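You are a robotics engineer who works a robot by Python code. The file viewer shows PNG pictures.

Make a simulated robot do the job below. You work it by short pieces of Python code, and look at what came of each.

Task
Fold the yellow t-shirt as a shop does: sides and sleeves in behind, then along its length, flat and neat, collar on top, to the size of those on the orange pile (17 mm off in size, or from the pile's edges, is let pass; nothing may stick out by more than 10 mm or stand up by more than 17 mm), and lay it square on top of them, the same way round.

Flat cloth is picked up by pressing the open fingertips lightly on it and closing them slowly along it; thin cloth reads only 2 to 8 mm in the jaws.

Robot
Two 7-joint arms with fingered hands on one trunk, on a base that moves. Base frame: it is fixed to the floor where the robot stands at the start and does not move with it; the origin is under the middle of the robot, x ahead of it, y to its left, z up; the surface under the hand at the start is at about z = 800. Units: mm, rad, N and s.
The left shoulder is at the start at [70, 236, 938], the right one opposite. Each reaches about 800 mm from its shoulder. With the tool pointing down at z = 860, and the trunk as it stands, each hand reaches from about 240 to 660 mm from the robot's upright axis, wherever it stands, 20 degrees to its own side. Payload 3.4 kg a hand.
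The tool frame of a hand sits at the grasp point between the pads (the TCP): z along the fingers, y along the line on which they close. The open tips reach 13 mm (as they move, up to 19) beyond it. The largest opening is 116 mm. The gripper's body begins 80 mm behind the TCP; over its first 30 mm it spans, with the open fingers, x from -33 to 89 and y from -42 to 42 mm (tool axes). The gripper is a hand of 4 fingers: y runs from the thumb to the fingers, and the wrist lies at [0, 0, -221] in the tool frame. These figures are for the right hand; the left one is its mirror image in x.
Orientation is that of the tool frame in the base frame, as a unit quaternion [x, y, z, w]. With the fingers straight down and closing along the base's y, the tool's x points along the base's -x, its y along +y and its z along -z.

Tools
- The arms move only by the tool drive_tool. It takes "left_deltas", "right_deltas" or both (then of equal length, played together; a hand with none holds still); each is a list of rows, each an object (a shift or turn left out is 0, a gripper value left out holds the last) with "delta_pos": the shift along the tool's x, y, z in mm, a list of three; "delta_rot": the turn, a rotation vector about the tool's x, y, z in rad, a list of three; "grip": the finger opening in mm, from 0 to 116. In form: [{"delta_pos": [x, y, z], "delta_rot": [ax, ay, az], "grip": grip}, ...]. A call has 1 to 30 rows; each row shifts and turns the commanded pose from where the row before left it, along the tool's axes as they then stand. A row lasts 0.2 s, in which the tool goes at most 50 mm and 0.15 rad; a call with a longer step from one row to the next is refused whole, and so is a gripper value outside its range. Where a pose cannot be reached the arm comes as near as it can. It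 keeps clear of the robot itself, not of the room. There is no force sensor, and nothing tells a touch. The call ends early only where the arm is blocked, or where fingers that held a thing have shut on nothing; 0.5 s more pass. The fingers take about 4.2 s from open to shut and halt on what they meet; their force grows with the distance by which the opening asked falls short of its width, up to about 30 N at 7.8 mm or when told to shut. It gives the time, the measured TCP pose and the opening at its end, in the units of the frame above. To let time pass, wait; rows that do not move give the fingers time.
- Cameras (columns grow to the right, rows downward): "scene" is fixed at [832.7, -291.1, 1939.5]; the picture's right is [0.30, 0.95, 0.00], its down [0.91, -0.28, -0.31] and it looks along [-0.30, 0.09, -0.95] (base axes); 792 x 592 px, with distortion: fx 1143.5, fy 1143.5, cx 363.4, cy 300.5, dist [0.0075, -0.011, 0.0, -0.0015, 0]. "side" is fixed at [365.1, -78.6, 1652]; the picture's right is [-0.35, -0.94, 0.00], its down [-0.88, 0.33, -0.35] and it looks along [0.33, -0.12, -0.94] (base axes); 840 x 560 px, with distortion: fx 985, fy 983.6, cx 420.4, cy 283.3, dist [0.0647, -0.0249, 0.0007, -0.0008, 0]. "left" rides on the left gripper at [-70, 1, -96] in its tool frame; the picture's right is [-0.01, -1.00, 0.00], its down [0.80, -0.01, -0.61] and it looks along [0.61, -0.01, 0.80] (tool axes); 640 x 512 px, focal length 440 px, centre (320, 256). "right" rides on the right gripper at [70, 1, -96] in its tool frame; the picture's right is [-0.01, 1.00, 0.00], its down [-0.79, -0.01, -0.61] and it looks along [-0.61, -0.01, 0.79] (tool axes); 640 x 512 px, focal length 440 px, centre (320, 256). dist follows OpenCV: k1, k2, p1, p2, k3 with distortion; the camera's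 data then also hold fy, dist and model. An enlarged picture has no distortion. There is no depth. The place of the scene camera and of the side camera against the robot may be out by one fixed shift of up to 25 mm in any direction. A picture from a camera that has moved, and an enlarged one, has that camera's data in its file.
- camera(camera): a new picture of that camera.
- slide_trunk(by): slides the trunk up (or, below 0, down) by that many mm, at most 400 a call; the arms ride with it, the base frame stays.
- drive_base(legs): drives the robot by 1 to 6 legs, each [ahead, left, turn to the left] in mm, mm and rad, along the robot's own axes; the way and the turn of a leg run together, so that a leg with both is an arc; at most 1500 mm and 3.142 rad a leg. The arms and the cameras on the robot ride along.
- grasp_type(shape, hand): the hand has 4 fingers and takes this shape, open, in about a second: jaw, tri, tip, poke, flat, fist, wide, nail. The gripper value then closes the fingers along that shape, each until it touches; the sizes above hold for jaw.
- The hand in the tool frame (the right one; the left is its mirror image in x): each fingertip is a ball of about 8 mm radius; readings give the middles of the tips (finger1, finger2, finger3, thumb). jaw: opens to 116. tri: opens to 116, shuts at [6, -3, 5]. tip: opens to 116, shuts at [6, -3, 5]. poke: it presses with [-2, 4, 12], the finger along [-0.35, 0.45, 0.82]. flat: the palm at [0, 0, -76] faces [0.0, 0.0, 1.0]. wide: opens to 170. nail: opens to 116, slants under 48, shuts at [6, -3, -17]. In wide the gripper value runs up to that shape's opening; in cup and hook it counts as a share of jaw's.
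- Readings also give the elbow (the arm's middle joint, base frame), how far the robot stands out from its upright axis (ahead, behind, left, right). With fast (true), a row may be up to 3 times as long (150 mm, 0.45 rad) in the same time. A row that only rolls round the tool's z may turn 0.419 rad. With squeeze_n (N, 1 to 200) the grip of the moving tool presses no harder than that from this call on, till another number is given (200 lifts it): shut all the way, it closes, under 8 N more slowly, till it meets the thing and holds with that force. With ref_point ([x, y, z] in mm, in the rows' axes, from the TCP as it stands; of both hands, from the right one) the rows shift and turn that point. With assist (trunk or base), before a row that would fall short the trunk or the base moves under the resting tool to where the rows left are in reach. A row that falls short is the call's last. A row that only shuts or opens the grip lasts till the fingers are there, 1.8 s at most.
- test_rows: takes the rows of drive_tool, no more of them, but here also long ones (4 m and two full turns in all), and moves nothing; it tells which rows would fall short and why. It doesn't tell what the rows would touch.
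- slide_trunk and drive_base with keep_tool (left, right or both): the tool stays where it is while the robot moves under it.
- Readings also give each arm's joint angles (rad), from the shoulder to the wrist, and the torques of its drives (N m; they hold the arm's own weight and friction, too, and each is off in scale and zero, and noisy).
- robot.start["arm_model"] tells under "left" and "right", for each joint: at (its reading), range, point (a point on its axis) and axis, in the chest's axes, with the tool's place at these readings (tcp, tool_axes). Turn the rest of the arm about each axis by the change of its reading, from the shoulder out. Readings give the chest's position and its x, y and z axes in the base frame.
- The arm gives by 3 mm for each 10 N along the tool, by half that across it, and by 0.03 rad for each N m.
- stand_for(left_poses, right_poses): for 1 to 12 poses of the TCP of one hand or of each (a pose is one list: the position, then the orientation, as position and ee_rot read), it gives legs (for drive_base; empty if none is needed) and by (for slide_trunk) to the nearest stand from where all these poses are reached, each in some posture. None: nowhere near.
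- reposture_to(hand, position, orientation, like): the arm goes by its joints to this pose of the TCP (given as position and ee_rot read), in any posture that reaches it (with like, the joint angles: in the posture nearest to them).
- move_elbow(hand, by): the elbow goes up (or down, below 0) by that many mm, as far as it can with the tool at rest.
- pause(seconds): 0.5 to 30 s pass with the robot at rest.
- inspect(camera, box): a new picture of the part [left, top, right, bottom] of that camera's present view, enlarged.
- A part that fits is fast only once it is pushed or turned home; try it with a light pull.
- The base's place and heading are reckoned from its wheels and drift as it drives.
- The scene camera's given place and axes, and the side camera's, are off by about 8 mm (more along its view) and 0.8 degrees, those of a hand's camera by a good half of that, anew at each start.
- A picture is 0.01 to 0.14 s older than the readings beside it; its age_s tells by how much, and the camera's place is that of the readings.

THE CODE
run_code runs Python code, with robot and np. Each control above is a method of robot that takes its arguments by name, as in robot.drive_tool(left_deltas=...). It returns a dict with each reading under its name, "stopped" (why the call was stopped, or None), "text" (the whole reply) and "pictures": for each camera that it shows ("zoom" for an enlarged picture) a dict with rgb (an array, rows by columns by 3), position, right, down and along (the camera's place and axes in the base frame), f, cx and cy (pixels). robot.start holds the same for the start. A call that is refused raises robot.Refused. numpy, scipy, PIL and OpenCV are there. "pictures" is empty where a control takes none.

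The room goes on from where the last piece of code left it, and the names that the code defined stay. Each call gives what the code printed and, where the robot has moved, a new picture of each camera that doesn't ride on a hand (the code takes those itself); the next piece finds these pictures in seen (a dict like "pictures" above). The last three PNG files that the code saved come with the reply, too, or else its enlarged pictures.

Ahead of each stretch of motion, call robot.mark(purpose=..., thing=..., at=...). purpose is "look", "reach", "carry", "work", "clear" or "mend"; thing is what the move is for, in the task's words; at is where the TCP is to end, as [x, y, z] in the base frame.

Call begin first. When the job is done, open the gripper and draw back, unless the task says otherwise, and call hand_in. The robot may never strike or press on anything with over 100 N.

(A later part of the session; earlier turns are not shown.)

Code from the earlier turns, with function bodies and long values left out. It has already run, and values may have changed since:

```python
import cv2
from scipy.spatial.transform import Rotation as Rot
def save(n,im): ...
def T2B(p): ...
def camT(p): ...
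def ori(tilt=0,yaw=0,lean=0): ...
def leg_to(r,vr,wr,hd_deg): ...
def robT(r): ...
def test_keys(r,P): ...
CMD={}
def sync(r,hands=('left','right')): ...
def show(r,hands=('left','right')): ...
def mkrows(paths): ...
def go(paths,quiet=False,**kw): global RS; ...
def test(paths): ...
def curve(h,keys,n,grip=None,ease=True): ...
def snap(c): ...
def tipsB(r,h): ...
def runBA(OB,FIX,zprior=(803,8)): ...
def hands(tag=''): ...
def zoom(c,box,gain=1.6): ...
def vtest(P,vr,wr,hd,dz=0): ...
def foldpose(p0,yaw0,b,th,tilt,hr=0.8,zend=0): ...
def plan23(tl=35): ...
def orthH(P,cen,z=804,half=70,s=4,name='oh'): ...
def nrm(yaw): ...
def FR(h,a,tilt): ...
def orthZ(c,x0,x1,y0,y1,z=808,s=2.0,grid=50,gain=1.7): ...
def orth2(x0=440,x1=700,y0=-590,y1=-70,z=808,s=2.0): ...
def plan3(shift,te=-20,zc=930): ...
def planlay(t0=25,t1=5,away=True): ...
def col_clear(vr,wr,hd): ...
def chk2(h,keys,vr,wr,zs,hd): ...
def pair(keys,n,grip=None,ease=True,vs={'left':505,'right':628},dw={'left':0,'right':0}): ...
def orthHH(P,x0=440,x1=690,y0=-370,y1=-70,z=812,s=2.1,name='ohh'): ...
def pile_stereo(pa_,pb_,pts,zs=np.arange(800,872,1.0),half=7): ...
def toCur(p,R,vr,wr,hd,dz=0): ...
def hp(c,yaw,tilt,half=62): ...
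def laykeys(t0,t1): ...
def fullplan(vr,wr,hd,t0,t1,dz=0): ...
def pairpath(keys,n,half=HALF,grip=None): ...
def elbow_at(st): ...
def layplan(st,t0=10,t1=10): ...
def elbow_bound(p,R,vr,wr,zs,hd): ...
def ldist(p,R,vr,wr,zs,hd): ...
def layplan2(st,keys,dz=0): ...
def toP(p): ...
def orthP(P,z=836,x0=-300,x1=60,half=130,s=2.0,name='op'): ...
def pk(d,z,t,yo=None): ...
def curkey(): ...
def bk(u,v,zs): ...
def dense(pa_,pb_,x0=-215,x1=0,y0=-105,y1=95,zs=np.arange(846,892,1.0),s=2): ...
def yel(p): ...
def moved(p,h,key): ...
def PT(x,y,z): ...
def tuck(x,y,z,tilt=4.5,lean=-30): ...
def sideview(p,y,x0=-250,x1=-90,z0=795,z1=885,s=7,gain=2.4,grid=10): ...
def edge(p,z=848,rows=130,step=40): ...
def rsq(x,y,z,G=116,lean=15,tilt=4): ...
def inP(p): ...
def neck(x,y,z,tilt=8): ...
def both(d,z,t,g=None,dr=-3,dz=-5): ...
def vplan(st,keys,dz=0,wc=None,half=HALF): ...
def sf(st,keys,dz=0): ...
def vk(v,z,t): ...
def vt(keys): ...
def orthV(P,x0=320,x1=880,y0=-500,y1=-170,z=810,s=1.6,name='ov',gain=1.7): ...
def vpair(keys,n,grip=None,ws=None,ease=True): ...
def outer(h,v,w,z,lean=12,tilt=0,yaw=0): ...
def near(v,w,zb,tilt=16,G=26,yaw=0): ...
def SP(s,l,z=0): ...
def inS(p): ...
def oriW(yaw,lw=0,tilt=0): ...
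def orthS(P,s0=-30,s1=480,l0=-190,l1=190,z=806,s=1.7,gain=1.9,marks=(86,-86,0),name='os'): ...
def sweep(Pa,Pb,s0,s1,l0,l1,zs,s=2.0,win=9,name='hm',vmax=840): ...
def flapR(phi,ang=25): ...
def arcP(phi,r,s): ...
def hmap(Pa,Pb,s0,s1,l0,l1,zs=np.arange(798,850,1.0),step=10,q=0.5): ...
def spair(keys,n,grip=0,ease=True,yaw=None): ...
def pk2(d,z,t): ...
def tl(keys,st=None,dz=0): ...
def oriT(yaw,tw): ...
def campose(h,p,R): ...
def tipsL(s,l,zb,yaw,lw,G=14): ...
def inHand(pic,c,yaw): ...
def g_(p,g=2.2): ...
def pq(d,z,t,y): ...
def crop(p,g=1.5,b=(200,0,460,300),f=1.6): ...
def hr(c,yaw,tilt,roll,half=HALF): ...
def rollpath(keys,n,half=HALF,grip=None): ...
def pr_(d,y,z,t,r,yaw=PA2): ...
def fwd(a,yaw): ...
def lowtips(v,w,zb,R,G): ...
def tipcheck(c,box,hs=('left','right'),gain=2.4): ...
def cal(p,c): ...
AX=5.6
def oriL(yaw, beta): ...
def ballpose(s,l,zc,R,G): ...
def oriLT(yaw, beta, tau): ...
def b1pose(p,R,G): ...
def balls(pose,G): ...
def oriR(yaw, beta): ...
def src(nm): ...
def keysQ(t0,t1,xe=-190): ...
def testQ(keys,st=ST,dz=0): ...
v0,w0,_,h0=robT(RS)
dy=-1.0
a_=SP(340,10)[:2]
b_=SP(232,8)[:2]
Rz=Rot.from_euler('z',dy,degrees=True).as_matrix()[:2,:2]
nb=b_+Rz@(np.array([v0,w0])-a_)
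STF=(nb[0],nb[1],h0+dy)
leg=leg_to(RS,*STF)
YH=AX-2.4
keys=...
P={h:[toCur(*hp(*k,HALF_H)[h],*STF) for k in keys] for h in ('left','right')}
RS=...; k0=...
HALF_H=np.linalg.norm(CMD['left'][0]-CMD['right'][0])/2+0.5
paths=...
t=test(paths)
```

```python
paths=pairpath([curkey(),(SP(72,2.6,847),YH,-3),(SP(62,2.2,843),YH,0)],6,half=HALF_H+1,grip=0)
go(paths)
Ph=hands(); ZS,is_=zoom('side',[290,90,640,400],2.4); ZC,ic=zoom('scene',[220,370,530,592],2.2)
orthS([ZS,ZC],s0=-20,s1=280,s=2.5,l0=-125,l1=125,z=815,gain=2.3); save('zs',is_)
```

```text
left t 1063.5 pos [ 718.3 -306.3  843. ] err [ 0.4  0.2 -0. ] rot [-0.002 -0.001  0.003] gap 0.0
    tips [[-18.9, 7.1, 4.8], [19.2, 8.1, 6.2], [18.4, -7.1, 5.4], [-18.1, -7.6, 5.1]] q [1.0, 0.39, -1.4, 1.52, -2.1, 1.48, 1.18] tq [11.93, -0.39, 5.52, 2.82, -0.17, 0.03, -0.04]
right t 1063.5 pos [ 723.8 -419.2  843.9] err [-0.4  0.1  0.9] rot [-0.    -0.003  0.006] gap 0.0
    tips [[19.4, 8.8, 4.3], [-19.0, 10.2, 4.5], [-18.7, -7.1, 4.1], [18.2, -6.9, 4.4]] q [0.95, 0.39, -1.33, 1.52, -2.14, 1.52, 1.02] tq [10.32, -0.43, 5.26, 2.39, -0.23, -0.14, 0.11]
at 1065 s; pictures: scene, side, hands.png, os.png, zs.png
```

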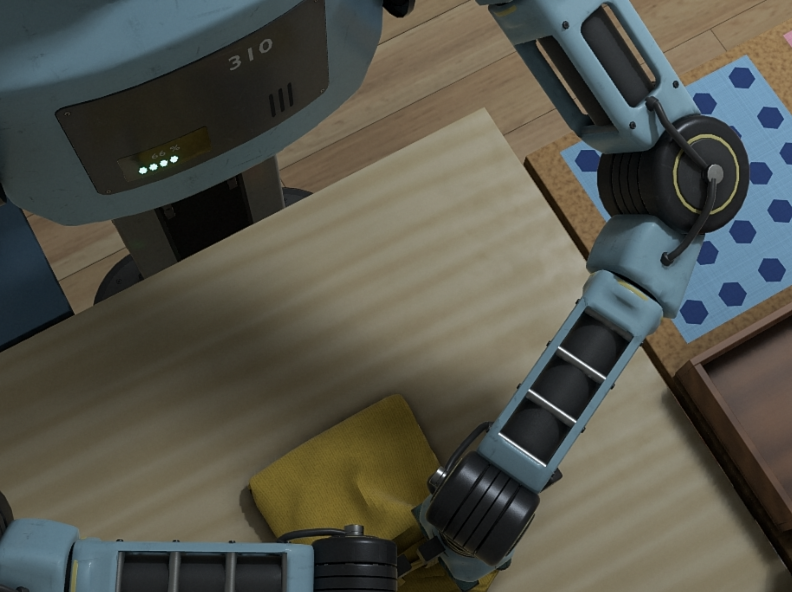

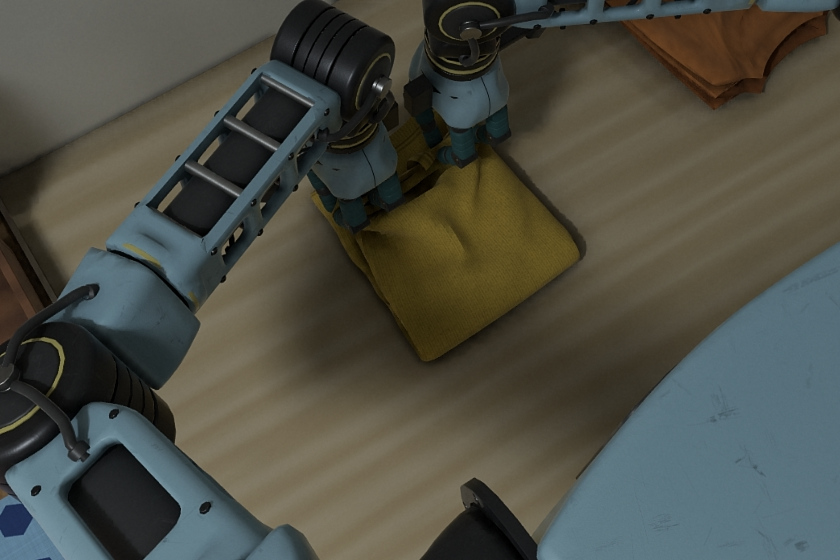

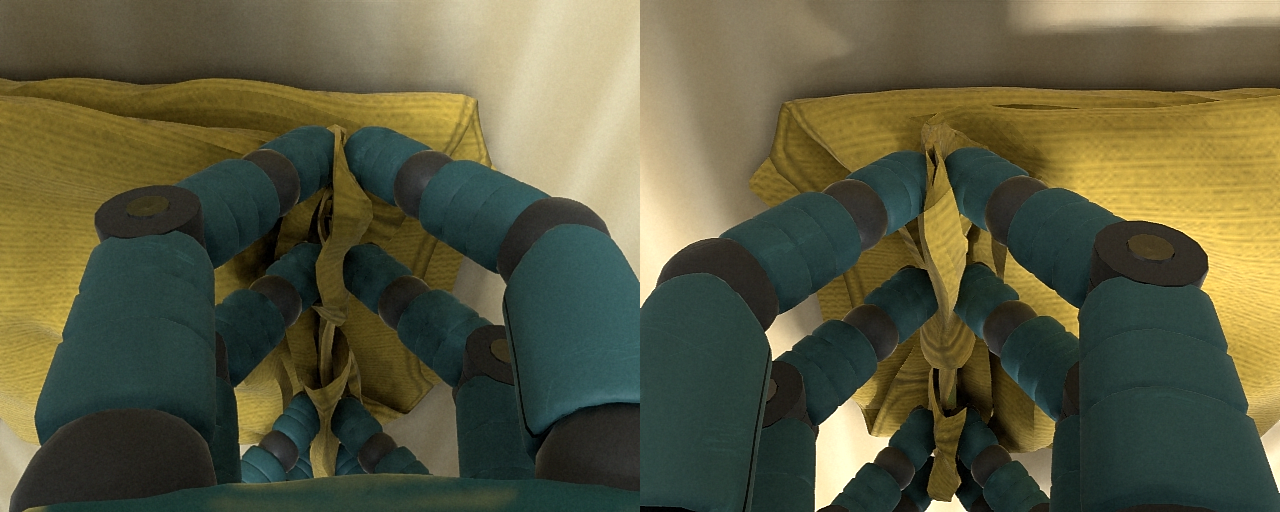

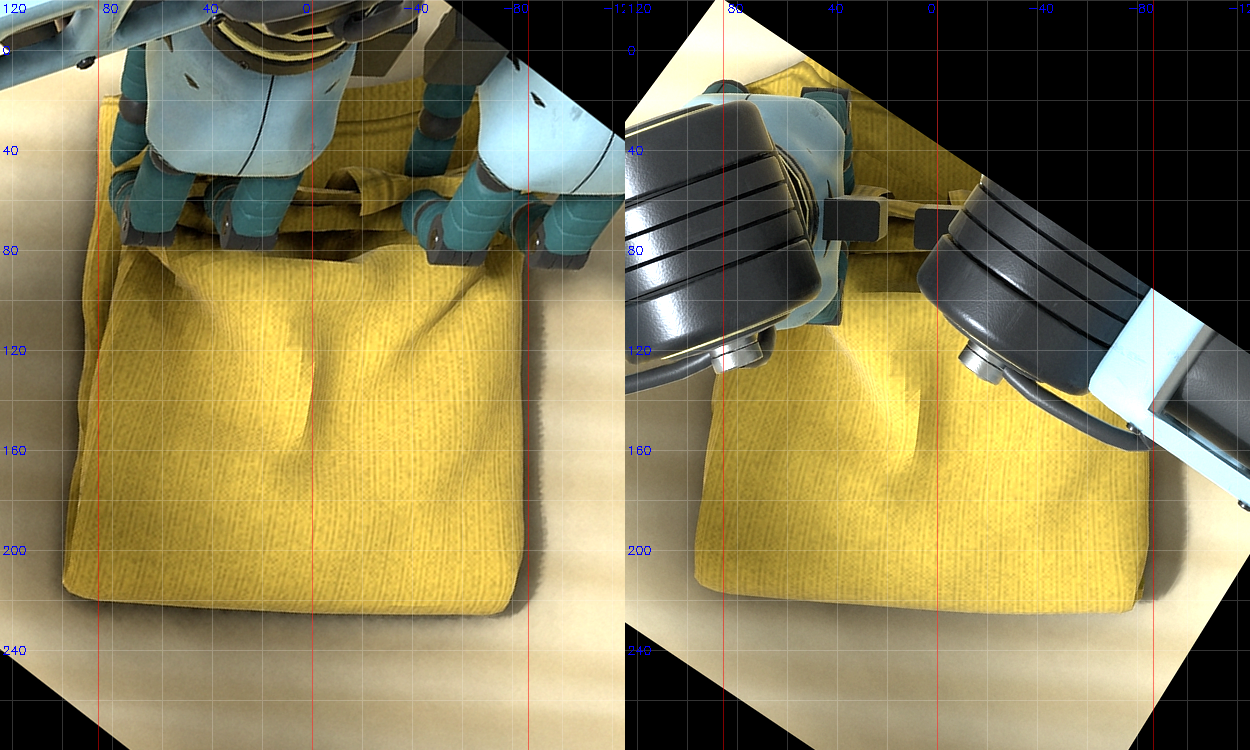

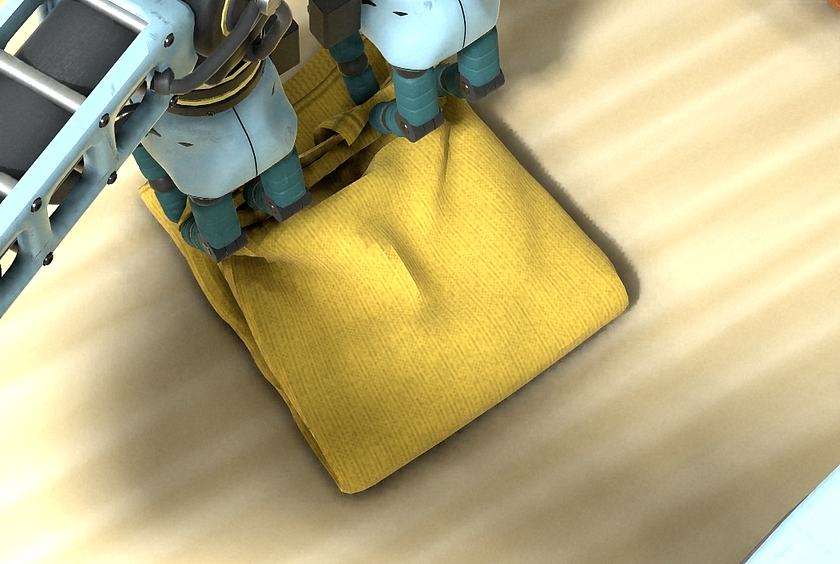

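```python
a=zoom('left',[130,150,400,460],2.6)[1]; b=zoom('right',[260,170,530,480],2.6)[1]
save('z1',np.hstack([cv2.resize(a,(660,758)),cv2.resize(b,(660,758))]))
save('zs',zoom('side',[345,140,495,260],3.0)[1]); save('zc',zoom('scene',[350,490,470,592],3.4)[1])
```

```text
at 1066 s; pictures: z1.png, zs.png, zc.png
```

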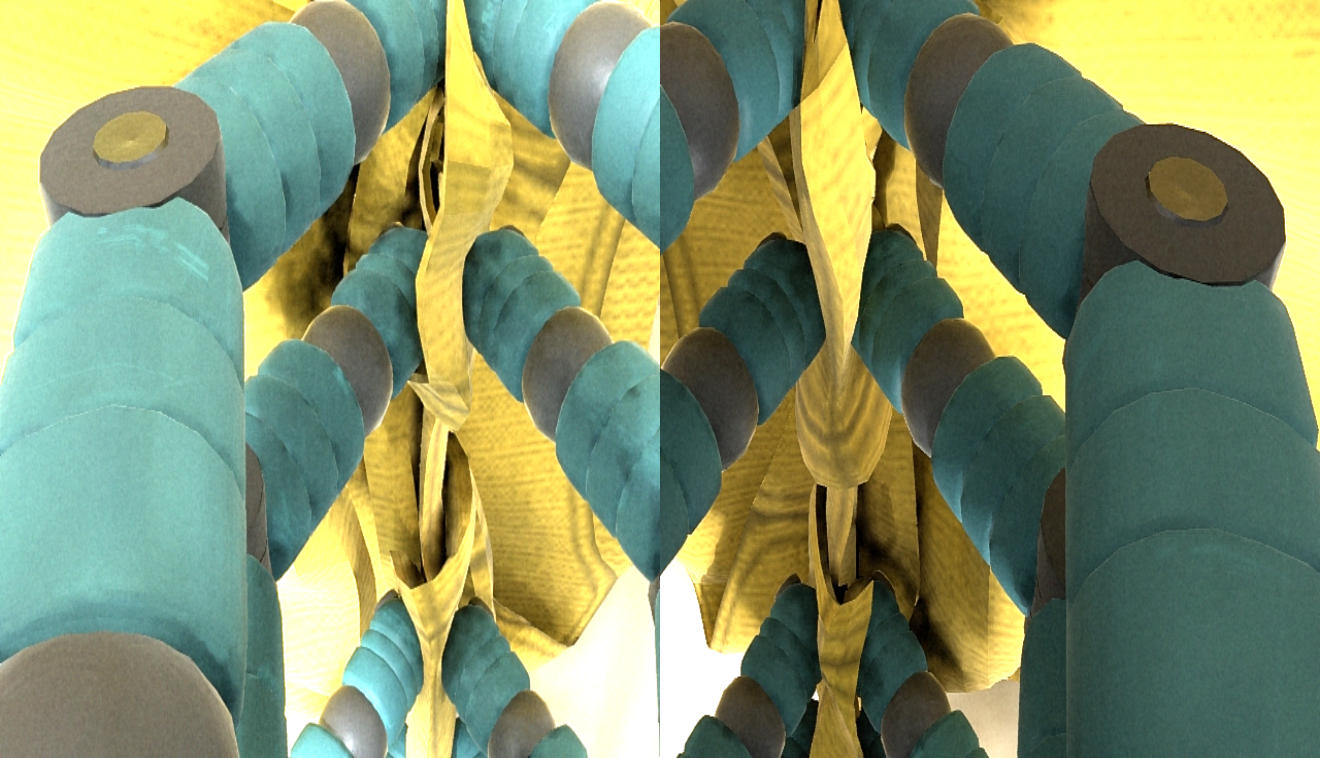

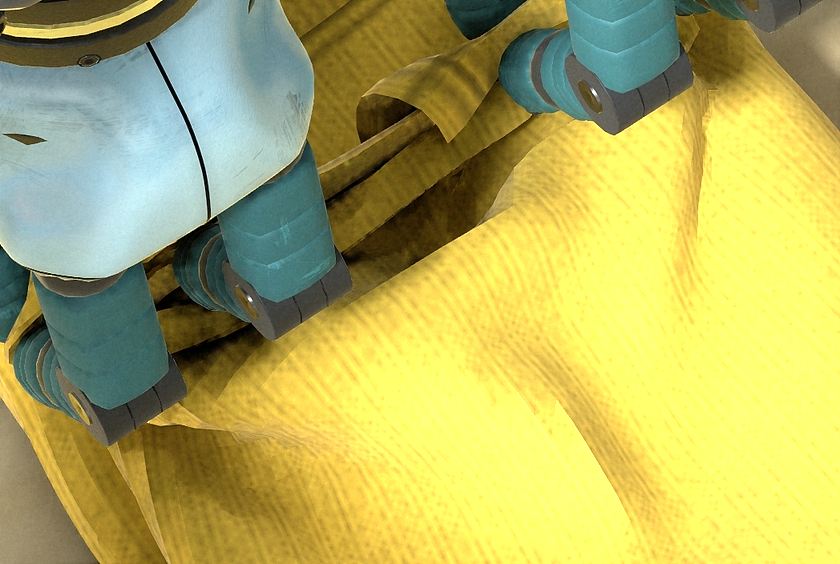

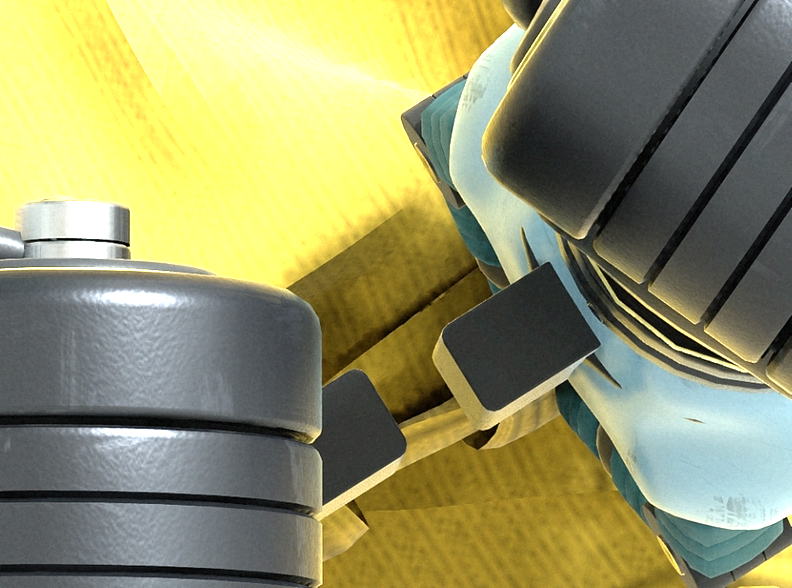

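```python
robot.mark(purpose='work',thing='yellow t-shirt, lay the hem out flat over the shoulders',at=T2B(SP(0,58,830)).tolist())
HH=HALF_H+1
ks_=[(60.5,841,0,0),(59,839,0,24),(56,838,0,24),(52.5,837,1,24),(49,836,1,24),(45,835,2,24),(40,834,2,24),(33,833,3,24),(25,832,3,24),(17,831,4,24),(9,830,4,24),(2,829,4,24),(-3,829,4,24),(-6,834,4,24),(-6,844,3,24),(-2,856,2,24)]
paths={h:[hp(SP(s,2.2-(62-s)*0.03,z),YH,t,HH)[h]+(g,) for s,z,t,g in ks_] for h in ('left','right')}
t=test(paths); print(t)
if 'every row' in t: go(paths)
Ph=hands(); ZS,is_=zoom('side',[290,90,640,400],2.4); ZC,ic=zoom('scene',[220,370,530,592],2.2)
orthS([ZS,ZC],s0=-20,s1=250,s=2.5,l0=-125,l1=125,z=818,gain=2.3); save('zs',zoom('side',[300,100,500,260],2.6)[1])
```

```text
every row is in reach
left t 1069.2 pos [ 782.3 -301.9  855.8] err [ 0.5  0.2 -0.2] rot [ 0.002 -0.004  0.003] gap 23.5
    tips [[-19.4, 19.8, 3.8], [18.9, 19.4, 4.6], [19.3, -19.4, 5.3], [-18.5, -19.6, 4.4]] q [1.08, 0.29, -1.37, 1.27, -2.07, 1.45, 1.02] tq [14.38, -1.43, 5.33, 2.38, -0.04, 0.17, -0.03]
right t 1069.2 pos [ 788.4 -415.4  856.5] err [ 0.3 -0.5  0.5] rot [-0.002  0.001  0.003] gap 24.3
    tips [[18.8, 20.8, 5.0], [-20.0, 20.5, 5.0], [-18.9, -20.5, 6.0], [17.2, -20.0, 5.6]] q [1.04, 0.27, -1.31, 1.24, -2.11, 1.48, 0.86] tq [12.42, -1.81, 5.29, 1.83, -0.05, -0.02, 0.03]
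at 1069 s; pictures: scene, side, hands.png, os.png, zs.png
```

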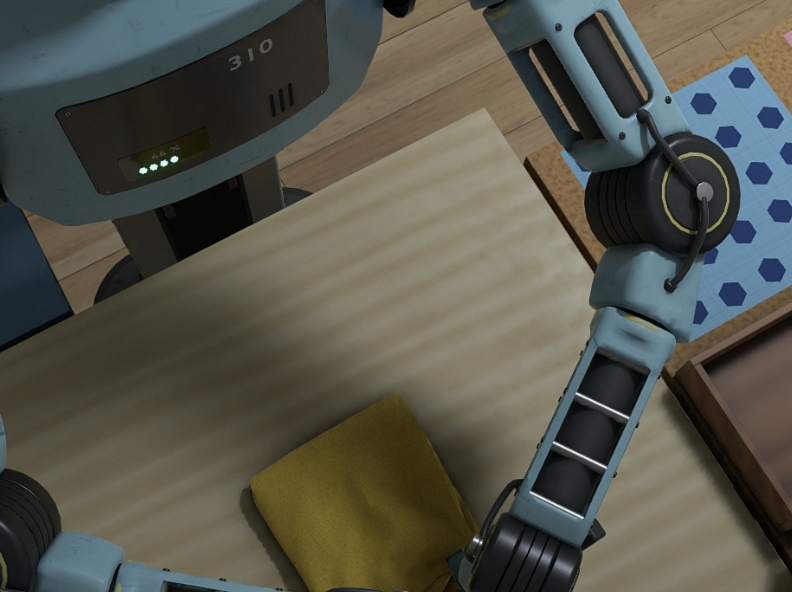

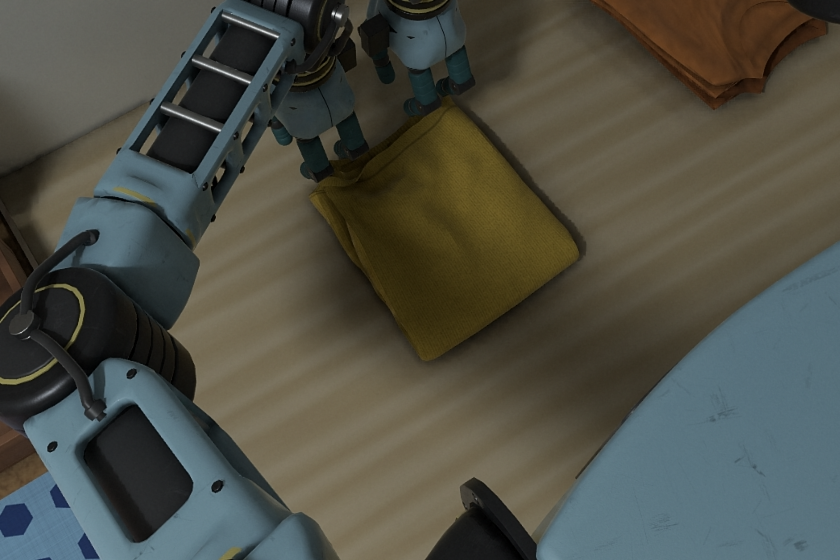

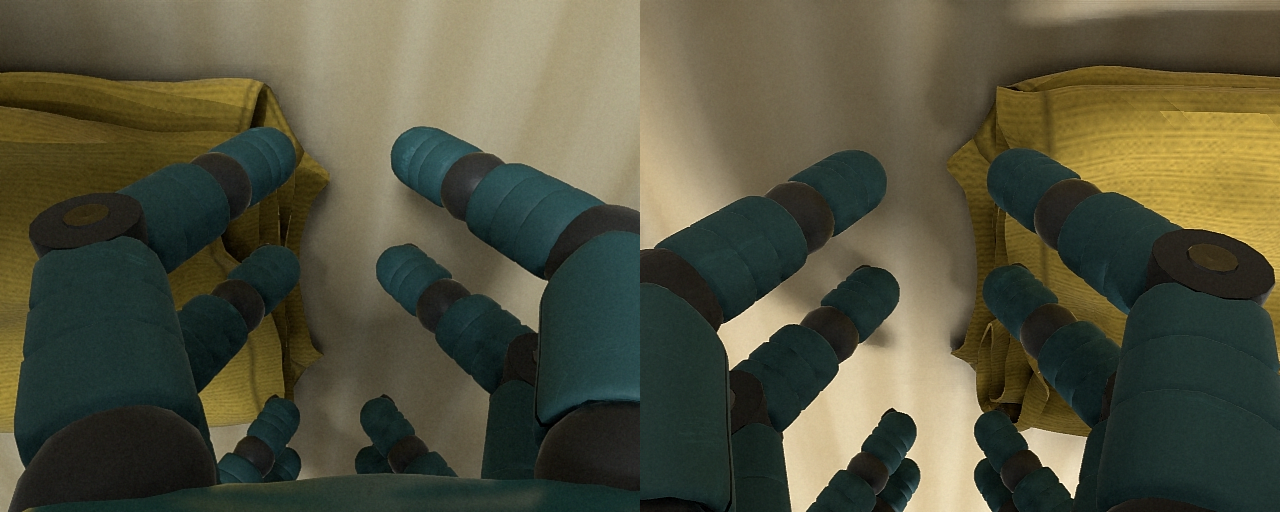

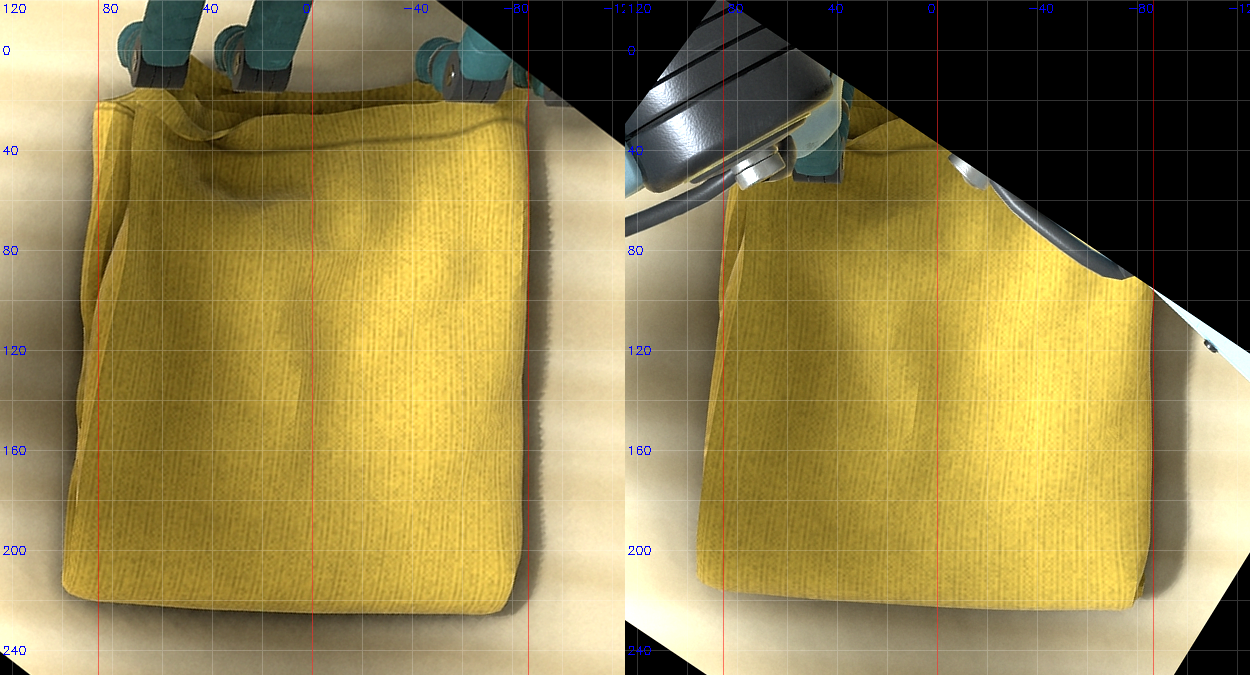

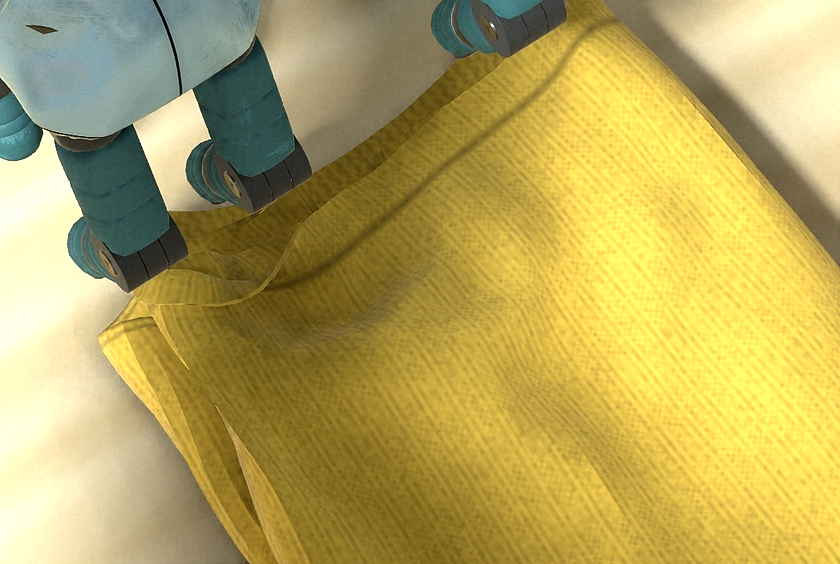

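```python
HQ=53.5; YQ=AX-2.0; LQ=-1.0
def qpose(sn,zn,G,tilt,h,dl=0):
    R=ori(tilt,YQ); c=SP(sn,LQ+dl,zn)+nrm(YQ+90)*(HQ if h=='left' else -HQ)
    return (c-R@np.array([0,G/2+8,5.]),R)
for h in ('left','right'):
    p,R=qpose(55,814.5,47,-5.5,h); print(h,[(inS(p+R@[x,y,5]).tolist(),round((p+R@[x,y,5])[2],1)) for y in (31.5,-31.5) for x in (19,-19)])
robot.mark(purpose='reach',thing='folded yellow t-shirt, shoulders and hem together',at=T2B(qpose(55,814.5,47,-5.5,'left')[0]).tolist())
paths={h:curve(h,[qpose(50,856,47,-2,h),qpose(63,846,47,-4.5,h),qpose(62,834,47,-5.5,h)],8,47) for h in ('left','right')}
t=test({h:paths[h]+[qpose(55,814.5,47,-5.5,h)+(47,),qpose(55,814.5,10,-12,h)+(47,)] for h in paths}); print(t)
if 'every row' in t:
    go(paths); Ph=hands()
    orthS([Ph['left'],Ph['right']],s0=-40,s1=140,l0=-110,l1=110,z=806,s=3.0,gain=2.2,name='os2')
```

```text
left [([53.8, 33.5], np.float64(814.5)), ([52.5, 71.5], np.float64(814.5)), ([-8.9, 31.3], np.float64(808.5)), ([-10.2, 69.3], np.float64(808.5))]
right [([57.5, -73.5], np.float64(814.5)), ([56.2, -35.5], np.float64(814.5)), ([-5.1, -75.6], np.float64(808.5)), ([-6.5, -37.7], np.float64(808.5))]
every row is in reach
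left t 1071.2 pos [ 749.8 -310.2  836. ] err [0.  0.5 0. ] rot [ 0.003 -0.001  0.002] gap 46.1
    tips [[-18.6, 31.3, 5.0], [19.5, 32.1, 5.2], [18.7, -30.5, 4.7], [-19.5, -30.6, 5.1]] q [1.03, 0.26, -1.37, 1.23, -2.0, 1.49, 1.01] tq [13.7, -1.55, 4.66, 2.72, -0.08, 0.05, -0.05]
right t 1071.2 pos [ 756.  -417.7  836.6] err [-0.6 -0.3  0.6] rot [ 0.    -0.003 -0.001] gap 46.4
    tips [[19.1, 31.8, 4.2], [-18.7, 31.2, 5.0], [-19.1, -31.1, 5.1], [18.3, -31.1, 4.6]] q [1.0, 0.26, -1.31, 1.22, -2.05, 1.53, 0.85] tq [11.21, -1.8, 4.96, 1.9, -0.11, -0.12, 0.03]
at 1071 s; pictures: scene, side, hands.png, os2.png
```

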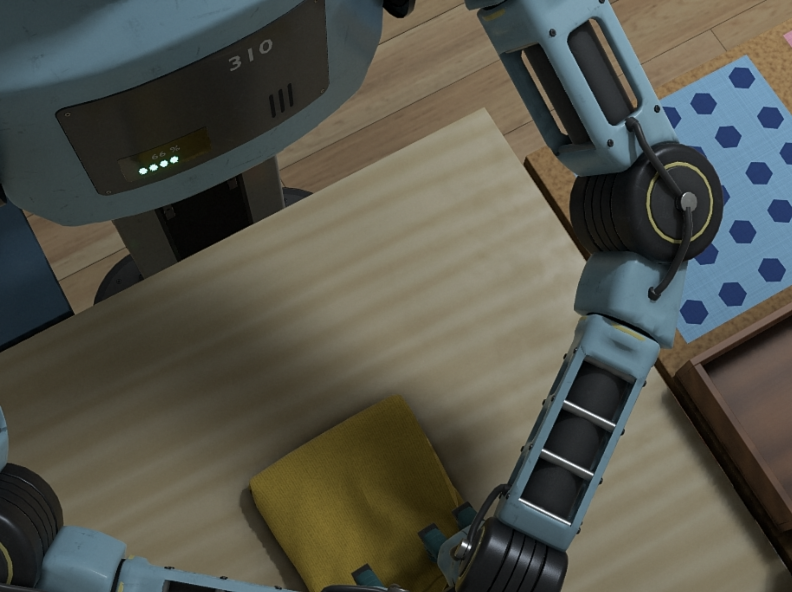

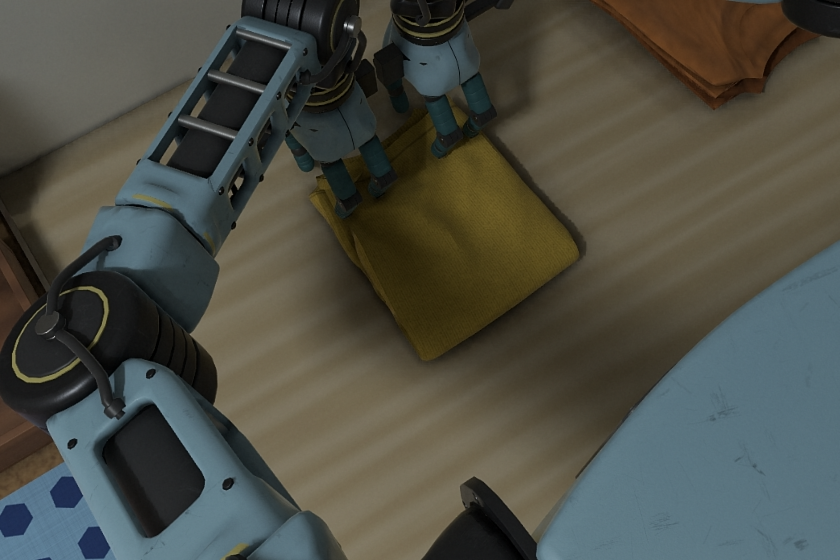

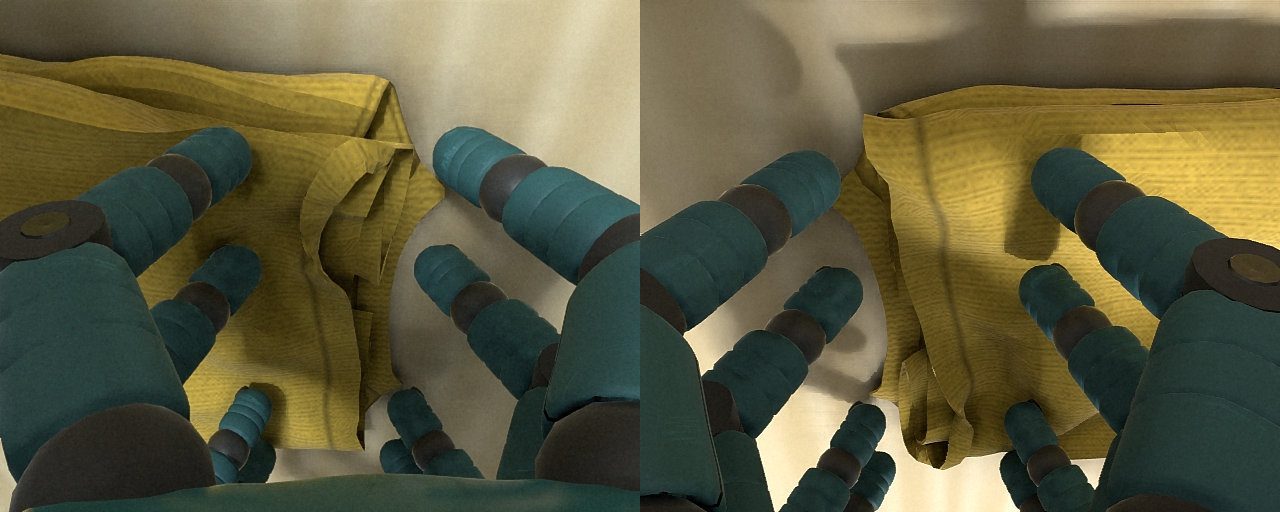

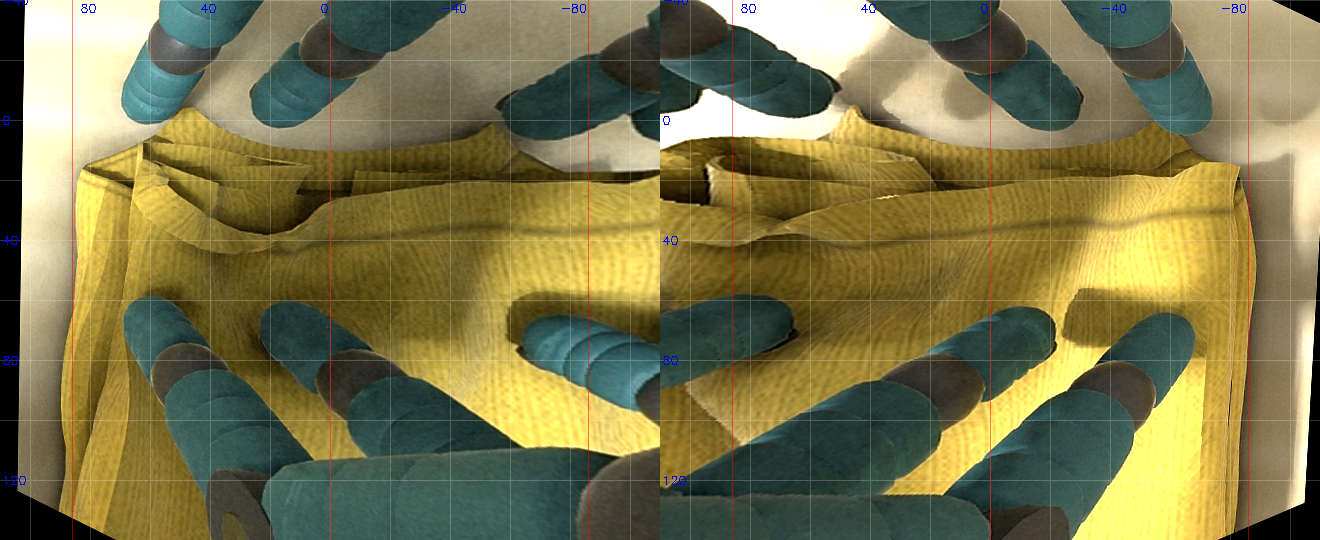

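```python
LQ=-2.5
robot.mark(purpose='work',thing='folded yellow t-shirt, pinch shoulders and hem together',at=T2B(qpose(50,814.5,8,-11,'left')[0]).tolist())
ZQ={'left':0.0,'right':-0.5}
paths={}
for h in ('left','right'):
    p=[qpose(s,z+ZQ[h],47,-5.5,h)+(47,) for s,z in ((59,829),(55.5,824),(52.5,819.5),(50.7,816.3),(50,814.6),(50,814.5))]
    for g,gg in ((41.5,42),(36,36.5),(30.5,31),(25,25.5),(19.5,20),(14,14.5),(0,10),(0,8),(0,7),(0,7.1),(0,7)):
        tl=-min(11,np.degrees(np.arcsin(6/(gg+16))))
        p.append(qpose(50,814.5+ZQ[h]+(0.8 if gg<15 else 0),gg,tl,h)+(g,))
    paths[h]=p
t=test(paths); print(t)
if 'every row' in t:
    go({h:paths[h][:6] for h in paths}); Pa=hands('a')
    if not RS['stopped']:
        go({h:paths[h][6:] for h in paths}); Ph=hands()
        save('z1',np.hstack([zoom('left',[190,70,460,400],2.2)[1],zoom('right',[170,90,440,420],2.2)[1]]))
```

```text
every row is in reach
left t 1073.1 pos [ 762.  -311.2  817.7] err [ 0.1 -0.2  1.2] rot [0.002 0.004 0.002] gap 46.7
    tips [[-19.0, 31.5, 4.7], [18.5, 33.2, 5.4], [18.7, -30.5, 4.7], [-19.5, -30.6, 5.1]] q [1.03, 0.19, -1.38, 1.08, -2.0, 1.45, 0.93] tq [13.33, -1.29, 3.79, 2.15, -0.52, -0.19, 0.05]
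right t 1073.1 pos [ 768.3 -417.6  817.8] err [-0.3  0.2  1.8] rot [ 0.002  0.001 -0.001] gap 47.2
    tips [[19.7, 31.5, 5.1], [-18.9, 33.3, 5.5], [-19.1, -31.1, 5.1], [18.3, -31.1, 4.6]] q [1.0, 0.2, -1.32, 1.06, -2.05, 1.48, 0.77] tq [11.42, -1.6, 4.12, 1.72, -0.3, -0.43, 0.07]
left t 1076.4 pos [ 743.3 -312.3  818.2] err [ 1.  -0.1  0.2] rot [-0.    -0.002  0.002] gap 16.6
    tips [[-18.9, 6.5, 0.8], [19.0, 8.7, 0.8], [19.6, -8.0, 0.9], [-19.2, -10.5, 1.7]] q [1.02, 0.19, -1.36, 1.07, -1.94, 1.5, 0.92] tq [12.57, -1.51, 3.78, 2.4, 0.13, 0.25, -0.01]
right t 1076.4 pos [ 749.3 -418.8  818.1] err [0.2 0.2 0.6] rot [-0.001 -0.002 -0.001] gap 17.0
    tips [[18.6, 5.9, -1.2], [-19.8, 8.9, 1.6], [-18.9, -7.7, 1.5], [19.1, -9.9, 1.0]] q [1.0, 0.19, -1.31, 1.06, -2.0, 1.54, 0.76] tq [11.15, -1.04, 4.25, 1.89, 0.06, 0.13, 0.05]
at 1078 s; pictures: scene, side, handsa.png, hands.png, z1.png
```

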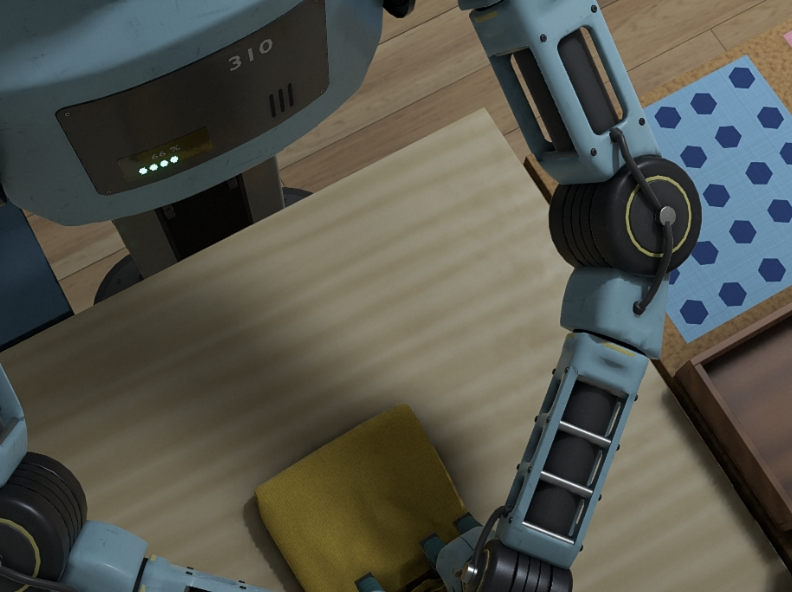

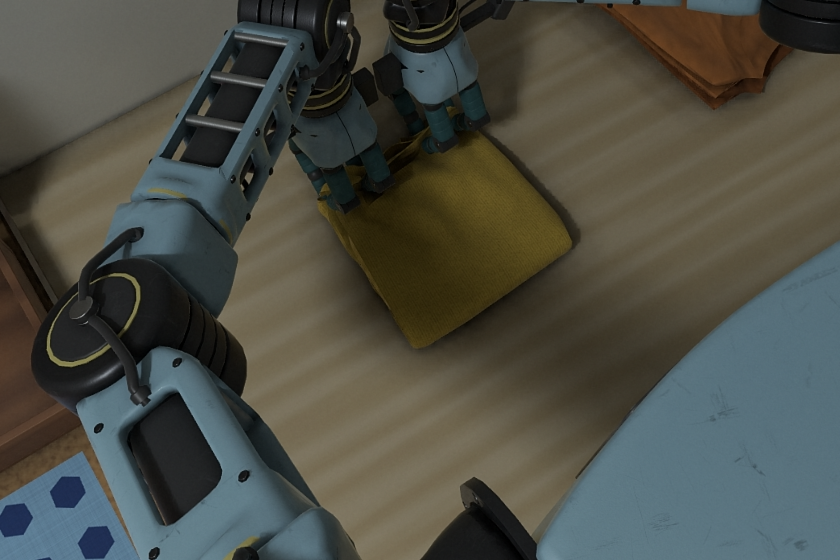

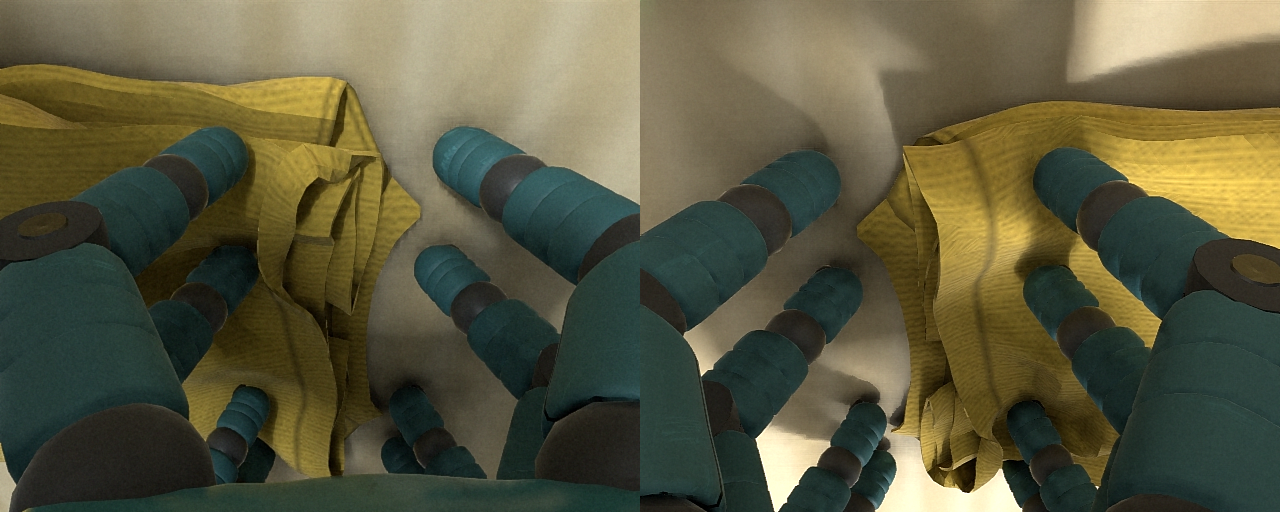

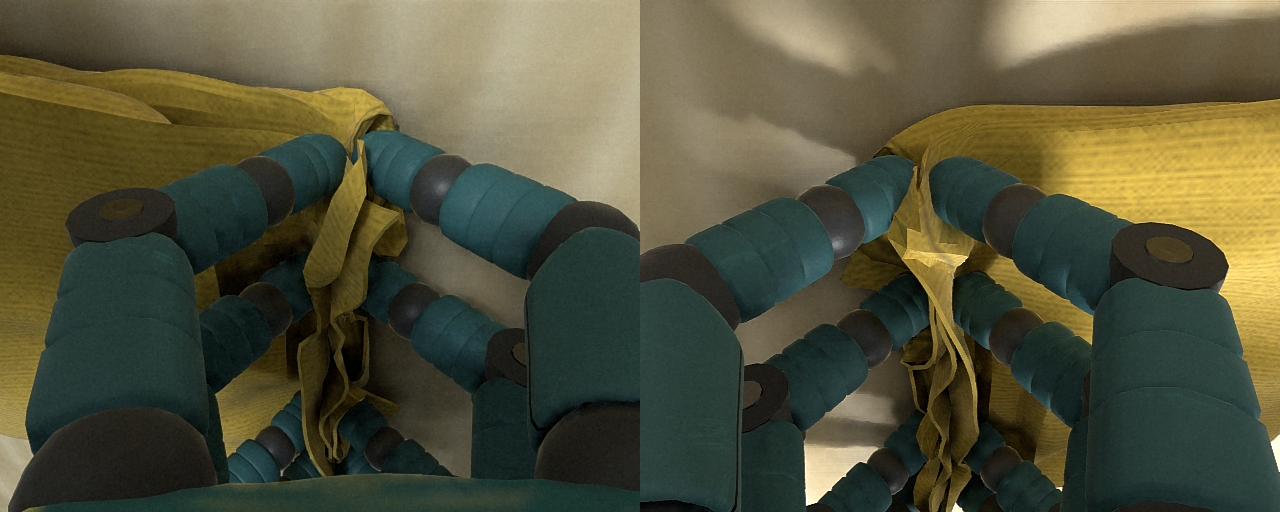

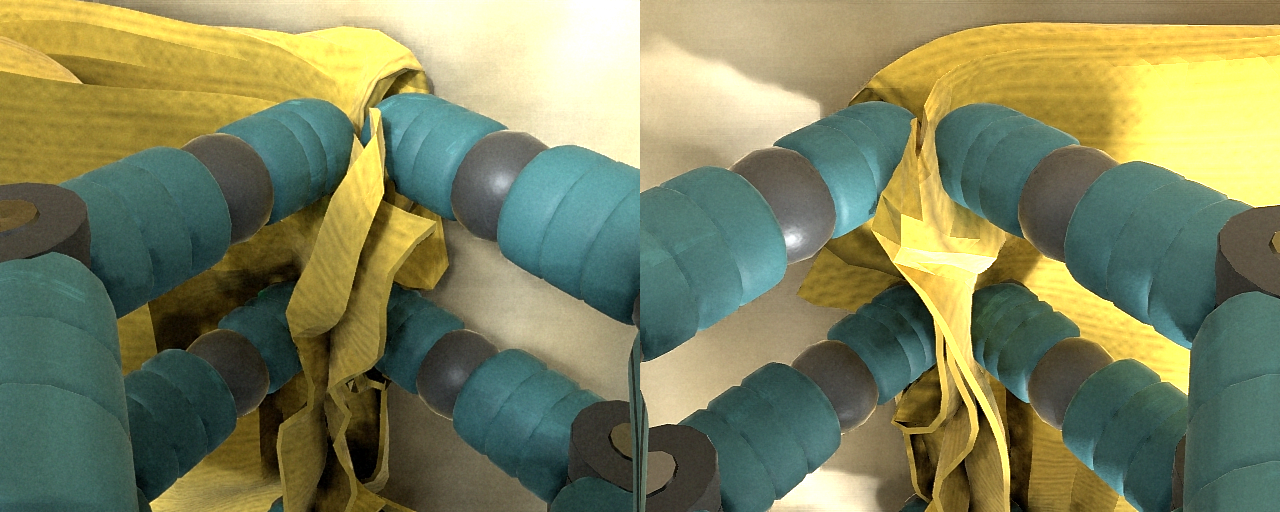

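```python
k0=curkey(); print(inS(k0[0]),k0)
robot.mark(purpose='carry',thing='folded yellow t-shirt to the orange pile',at=T2B(hp(*pk2(-190,856,15),HQ)['left'][0]).tolist())
c0=k0[0]; eq=nrm(YQ)
paths=pairpath([(c0,YQ,-11),(c0-eq*1+[0,0,12],YQ,-10),(c0-eq*7+[0,0,32],YQ,-8),(c0-eq*17+[0,0,54],YQ,-6)],8,half=HQ,grip=0)
t=test(paths); print(t)
if 'every row' in t:
    go(paths); Ph=hands()
    save('z1',np.hstack([zoom('left',[190,40,490,400],2.2)[1],zoom('right',[150,60,450,420],2.2)[1]]))
    save('zs',zoom('side',[290,90,600,380],2.6)[1])
```

```text
[37.8 -2.9] (array([ 745.701, -365.598,  817.764]), np.float64(3.5999999999999233), np.float64(10.999999999999993))
every row is in reach
left t 1080.9 pos [ 725.5 -313.3  871.5] err [ 0.1 -0.1 -0.3] rot [-0.     0.008  0.004] gap 15.5
    tips [[-18.9, 6.5, 0.8], [19.0, 8.7, 0.8], [19.6, -8.0, 0.9], [-17.9, -10.4, 1.2]] q [1.06, 0.32, -1.35, 1.41, -1.96, 1.58, 1.11] tq [13.51, -1.0, 5.29, 3.09, 0.11, 0.21, 0.04]
right t 1080.9 pos [ 732.6 -420.2  872.3] err [ 0.5 -0.2  0.5] rot [0.005 0.005 0.001] gap 16.8
    tips [[18.6, 5.9, -1.2], [-19.8, 8.9, 1.6], [-18.9, -7.7, 1.5], [19.1, -9.9, 1.0]] q [1.02, 0.34, -1.29, 1.41, -2.0, 1.62, 0.94] tq [11.74, -1.48, 5.45, 1.79, 0.05, 0.02, 0.02]
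at 1081 s; pictures: scene, side, hands.png, z1.png, zs.png
```

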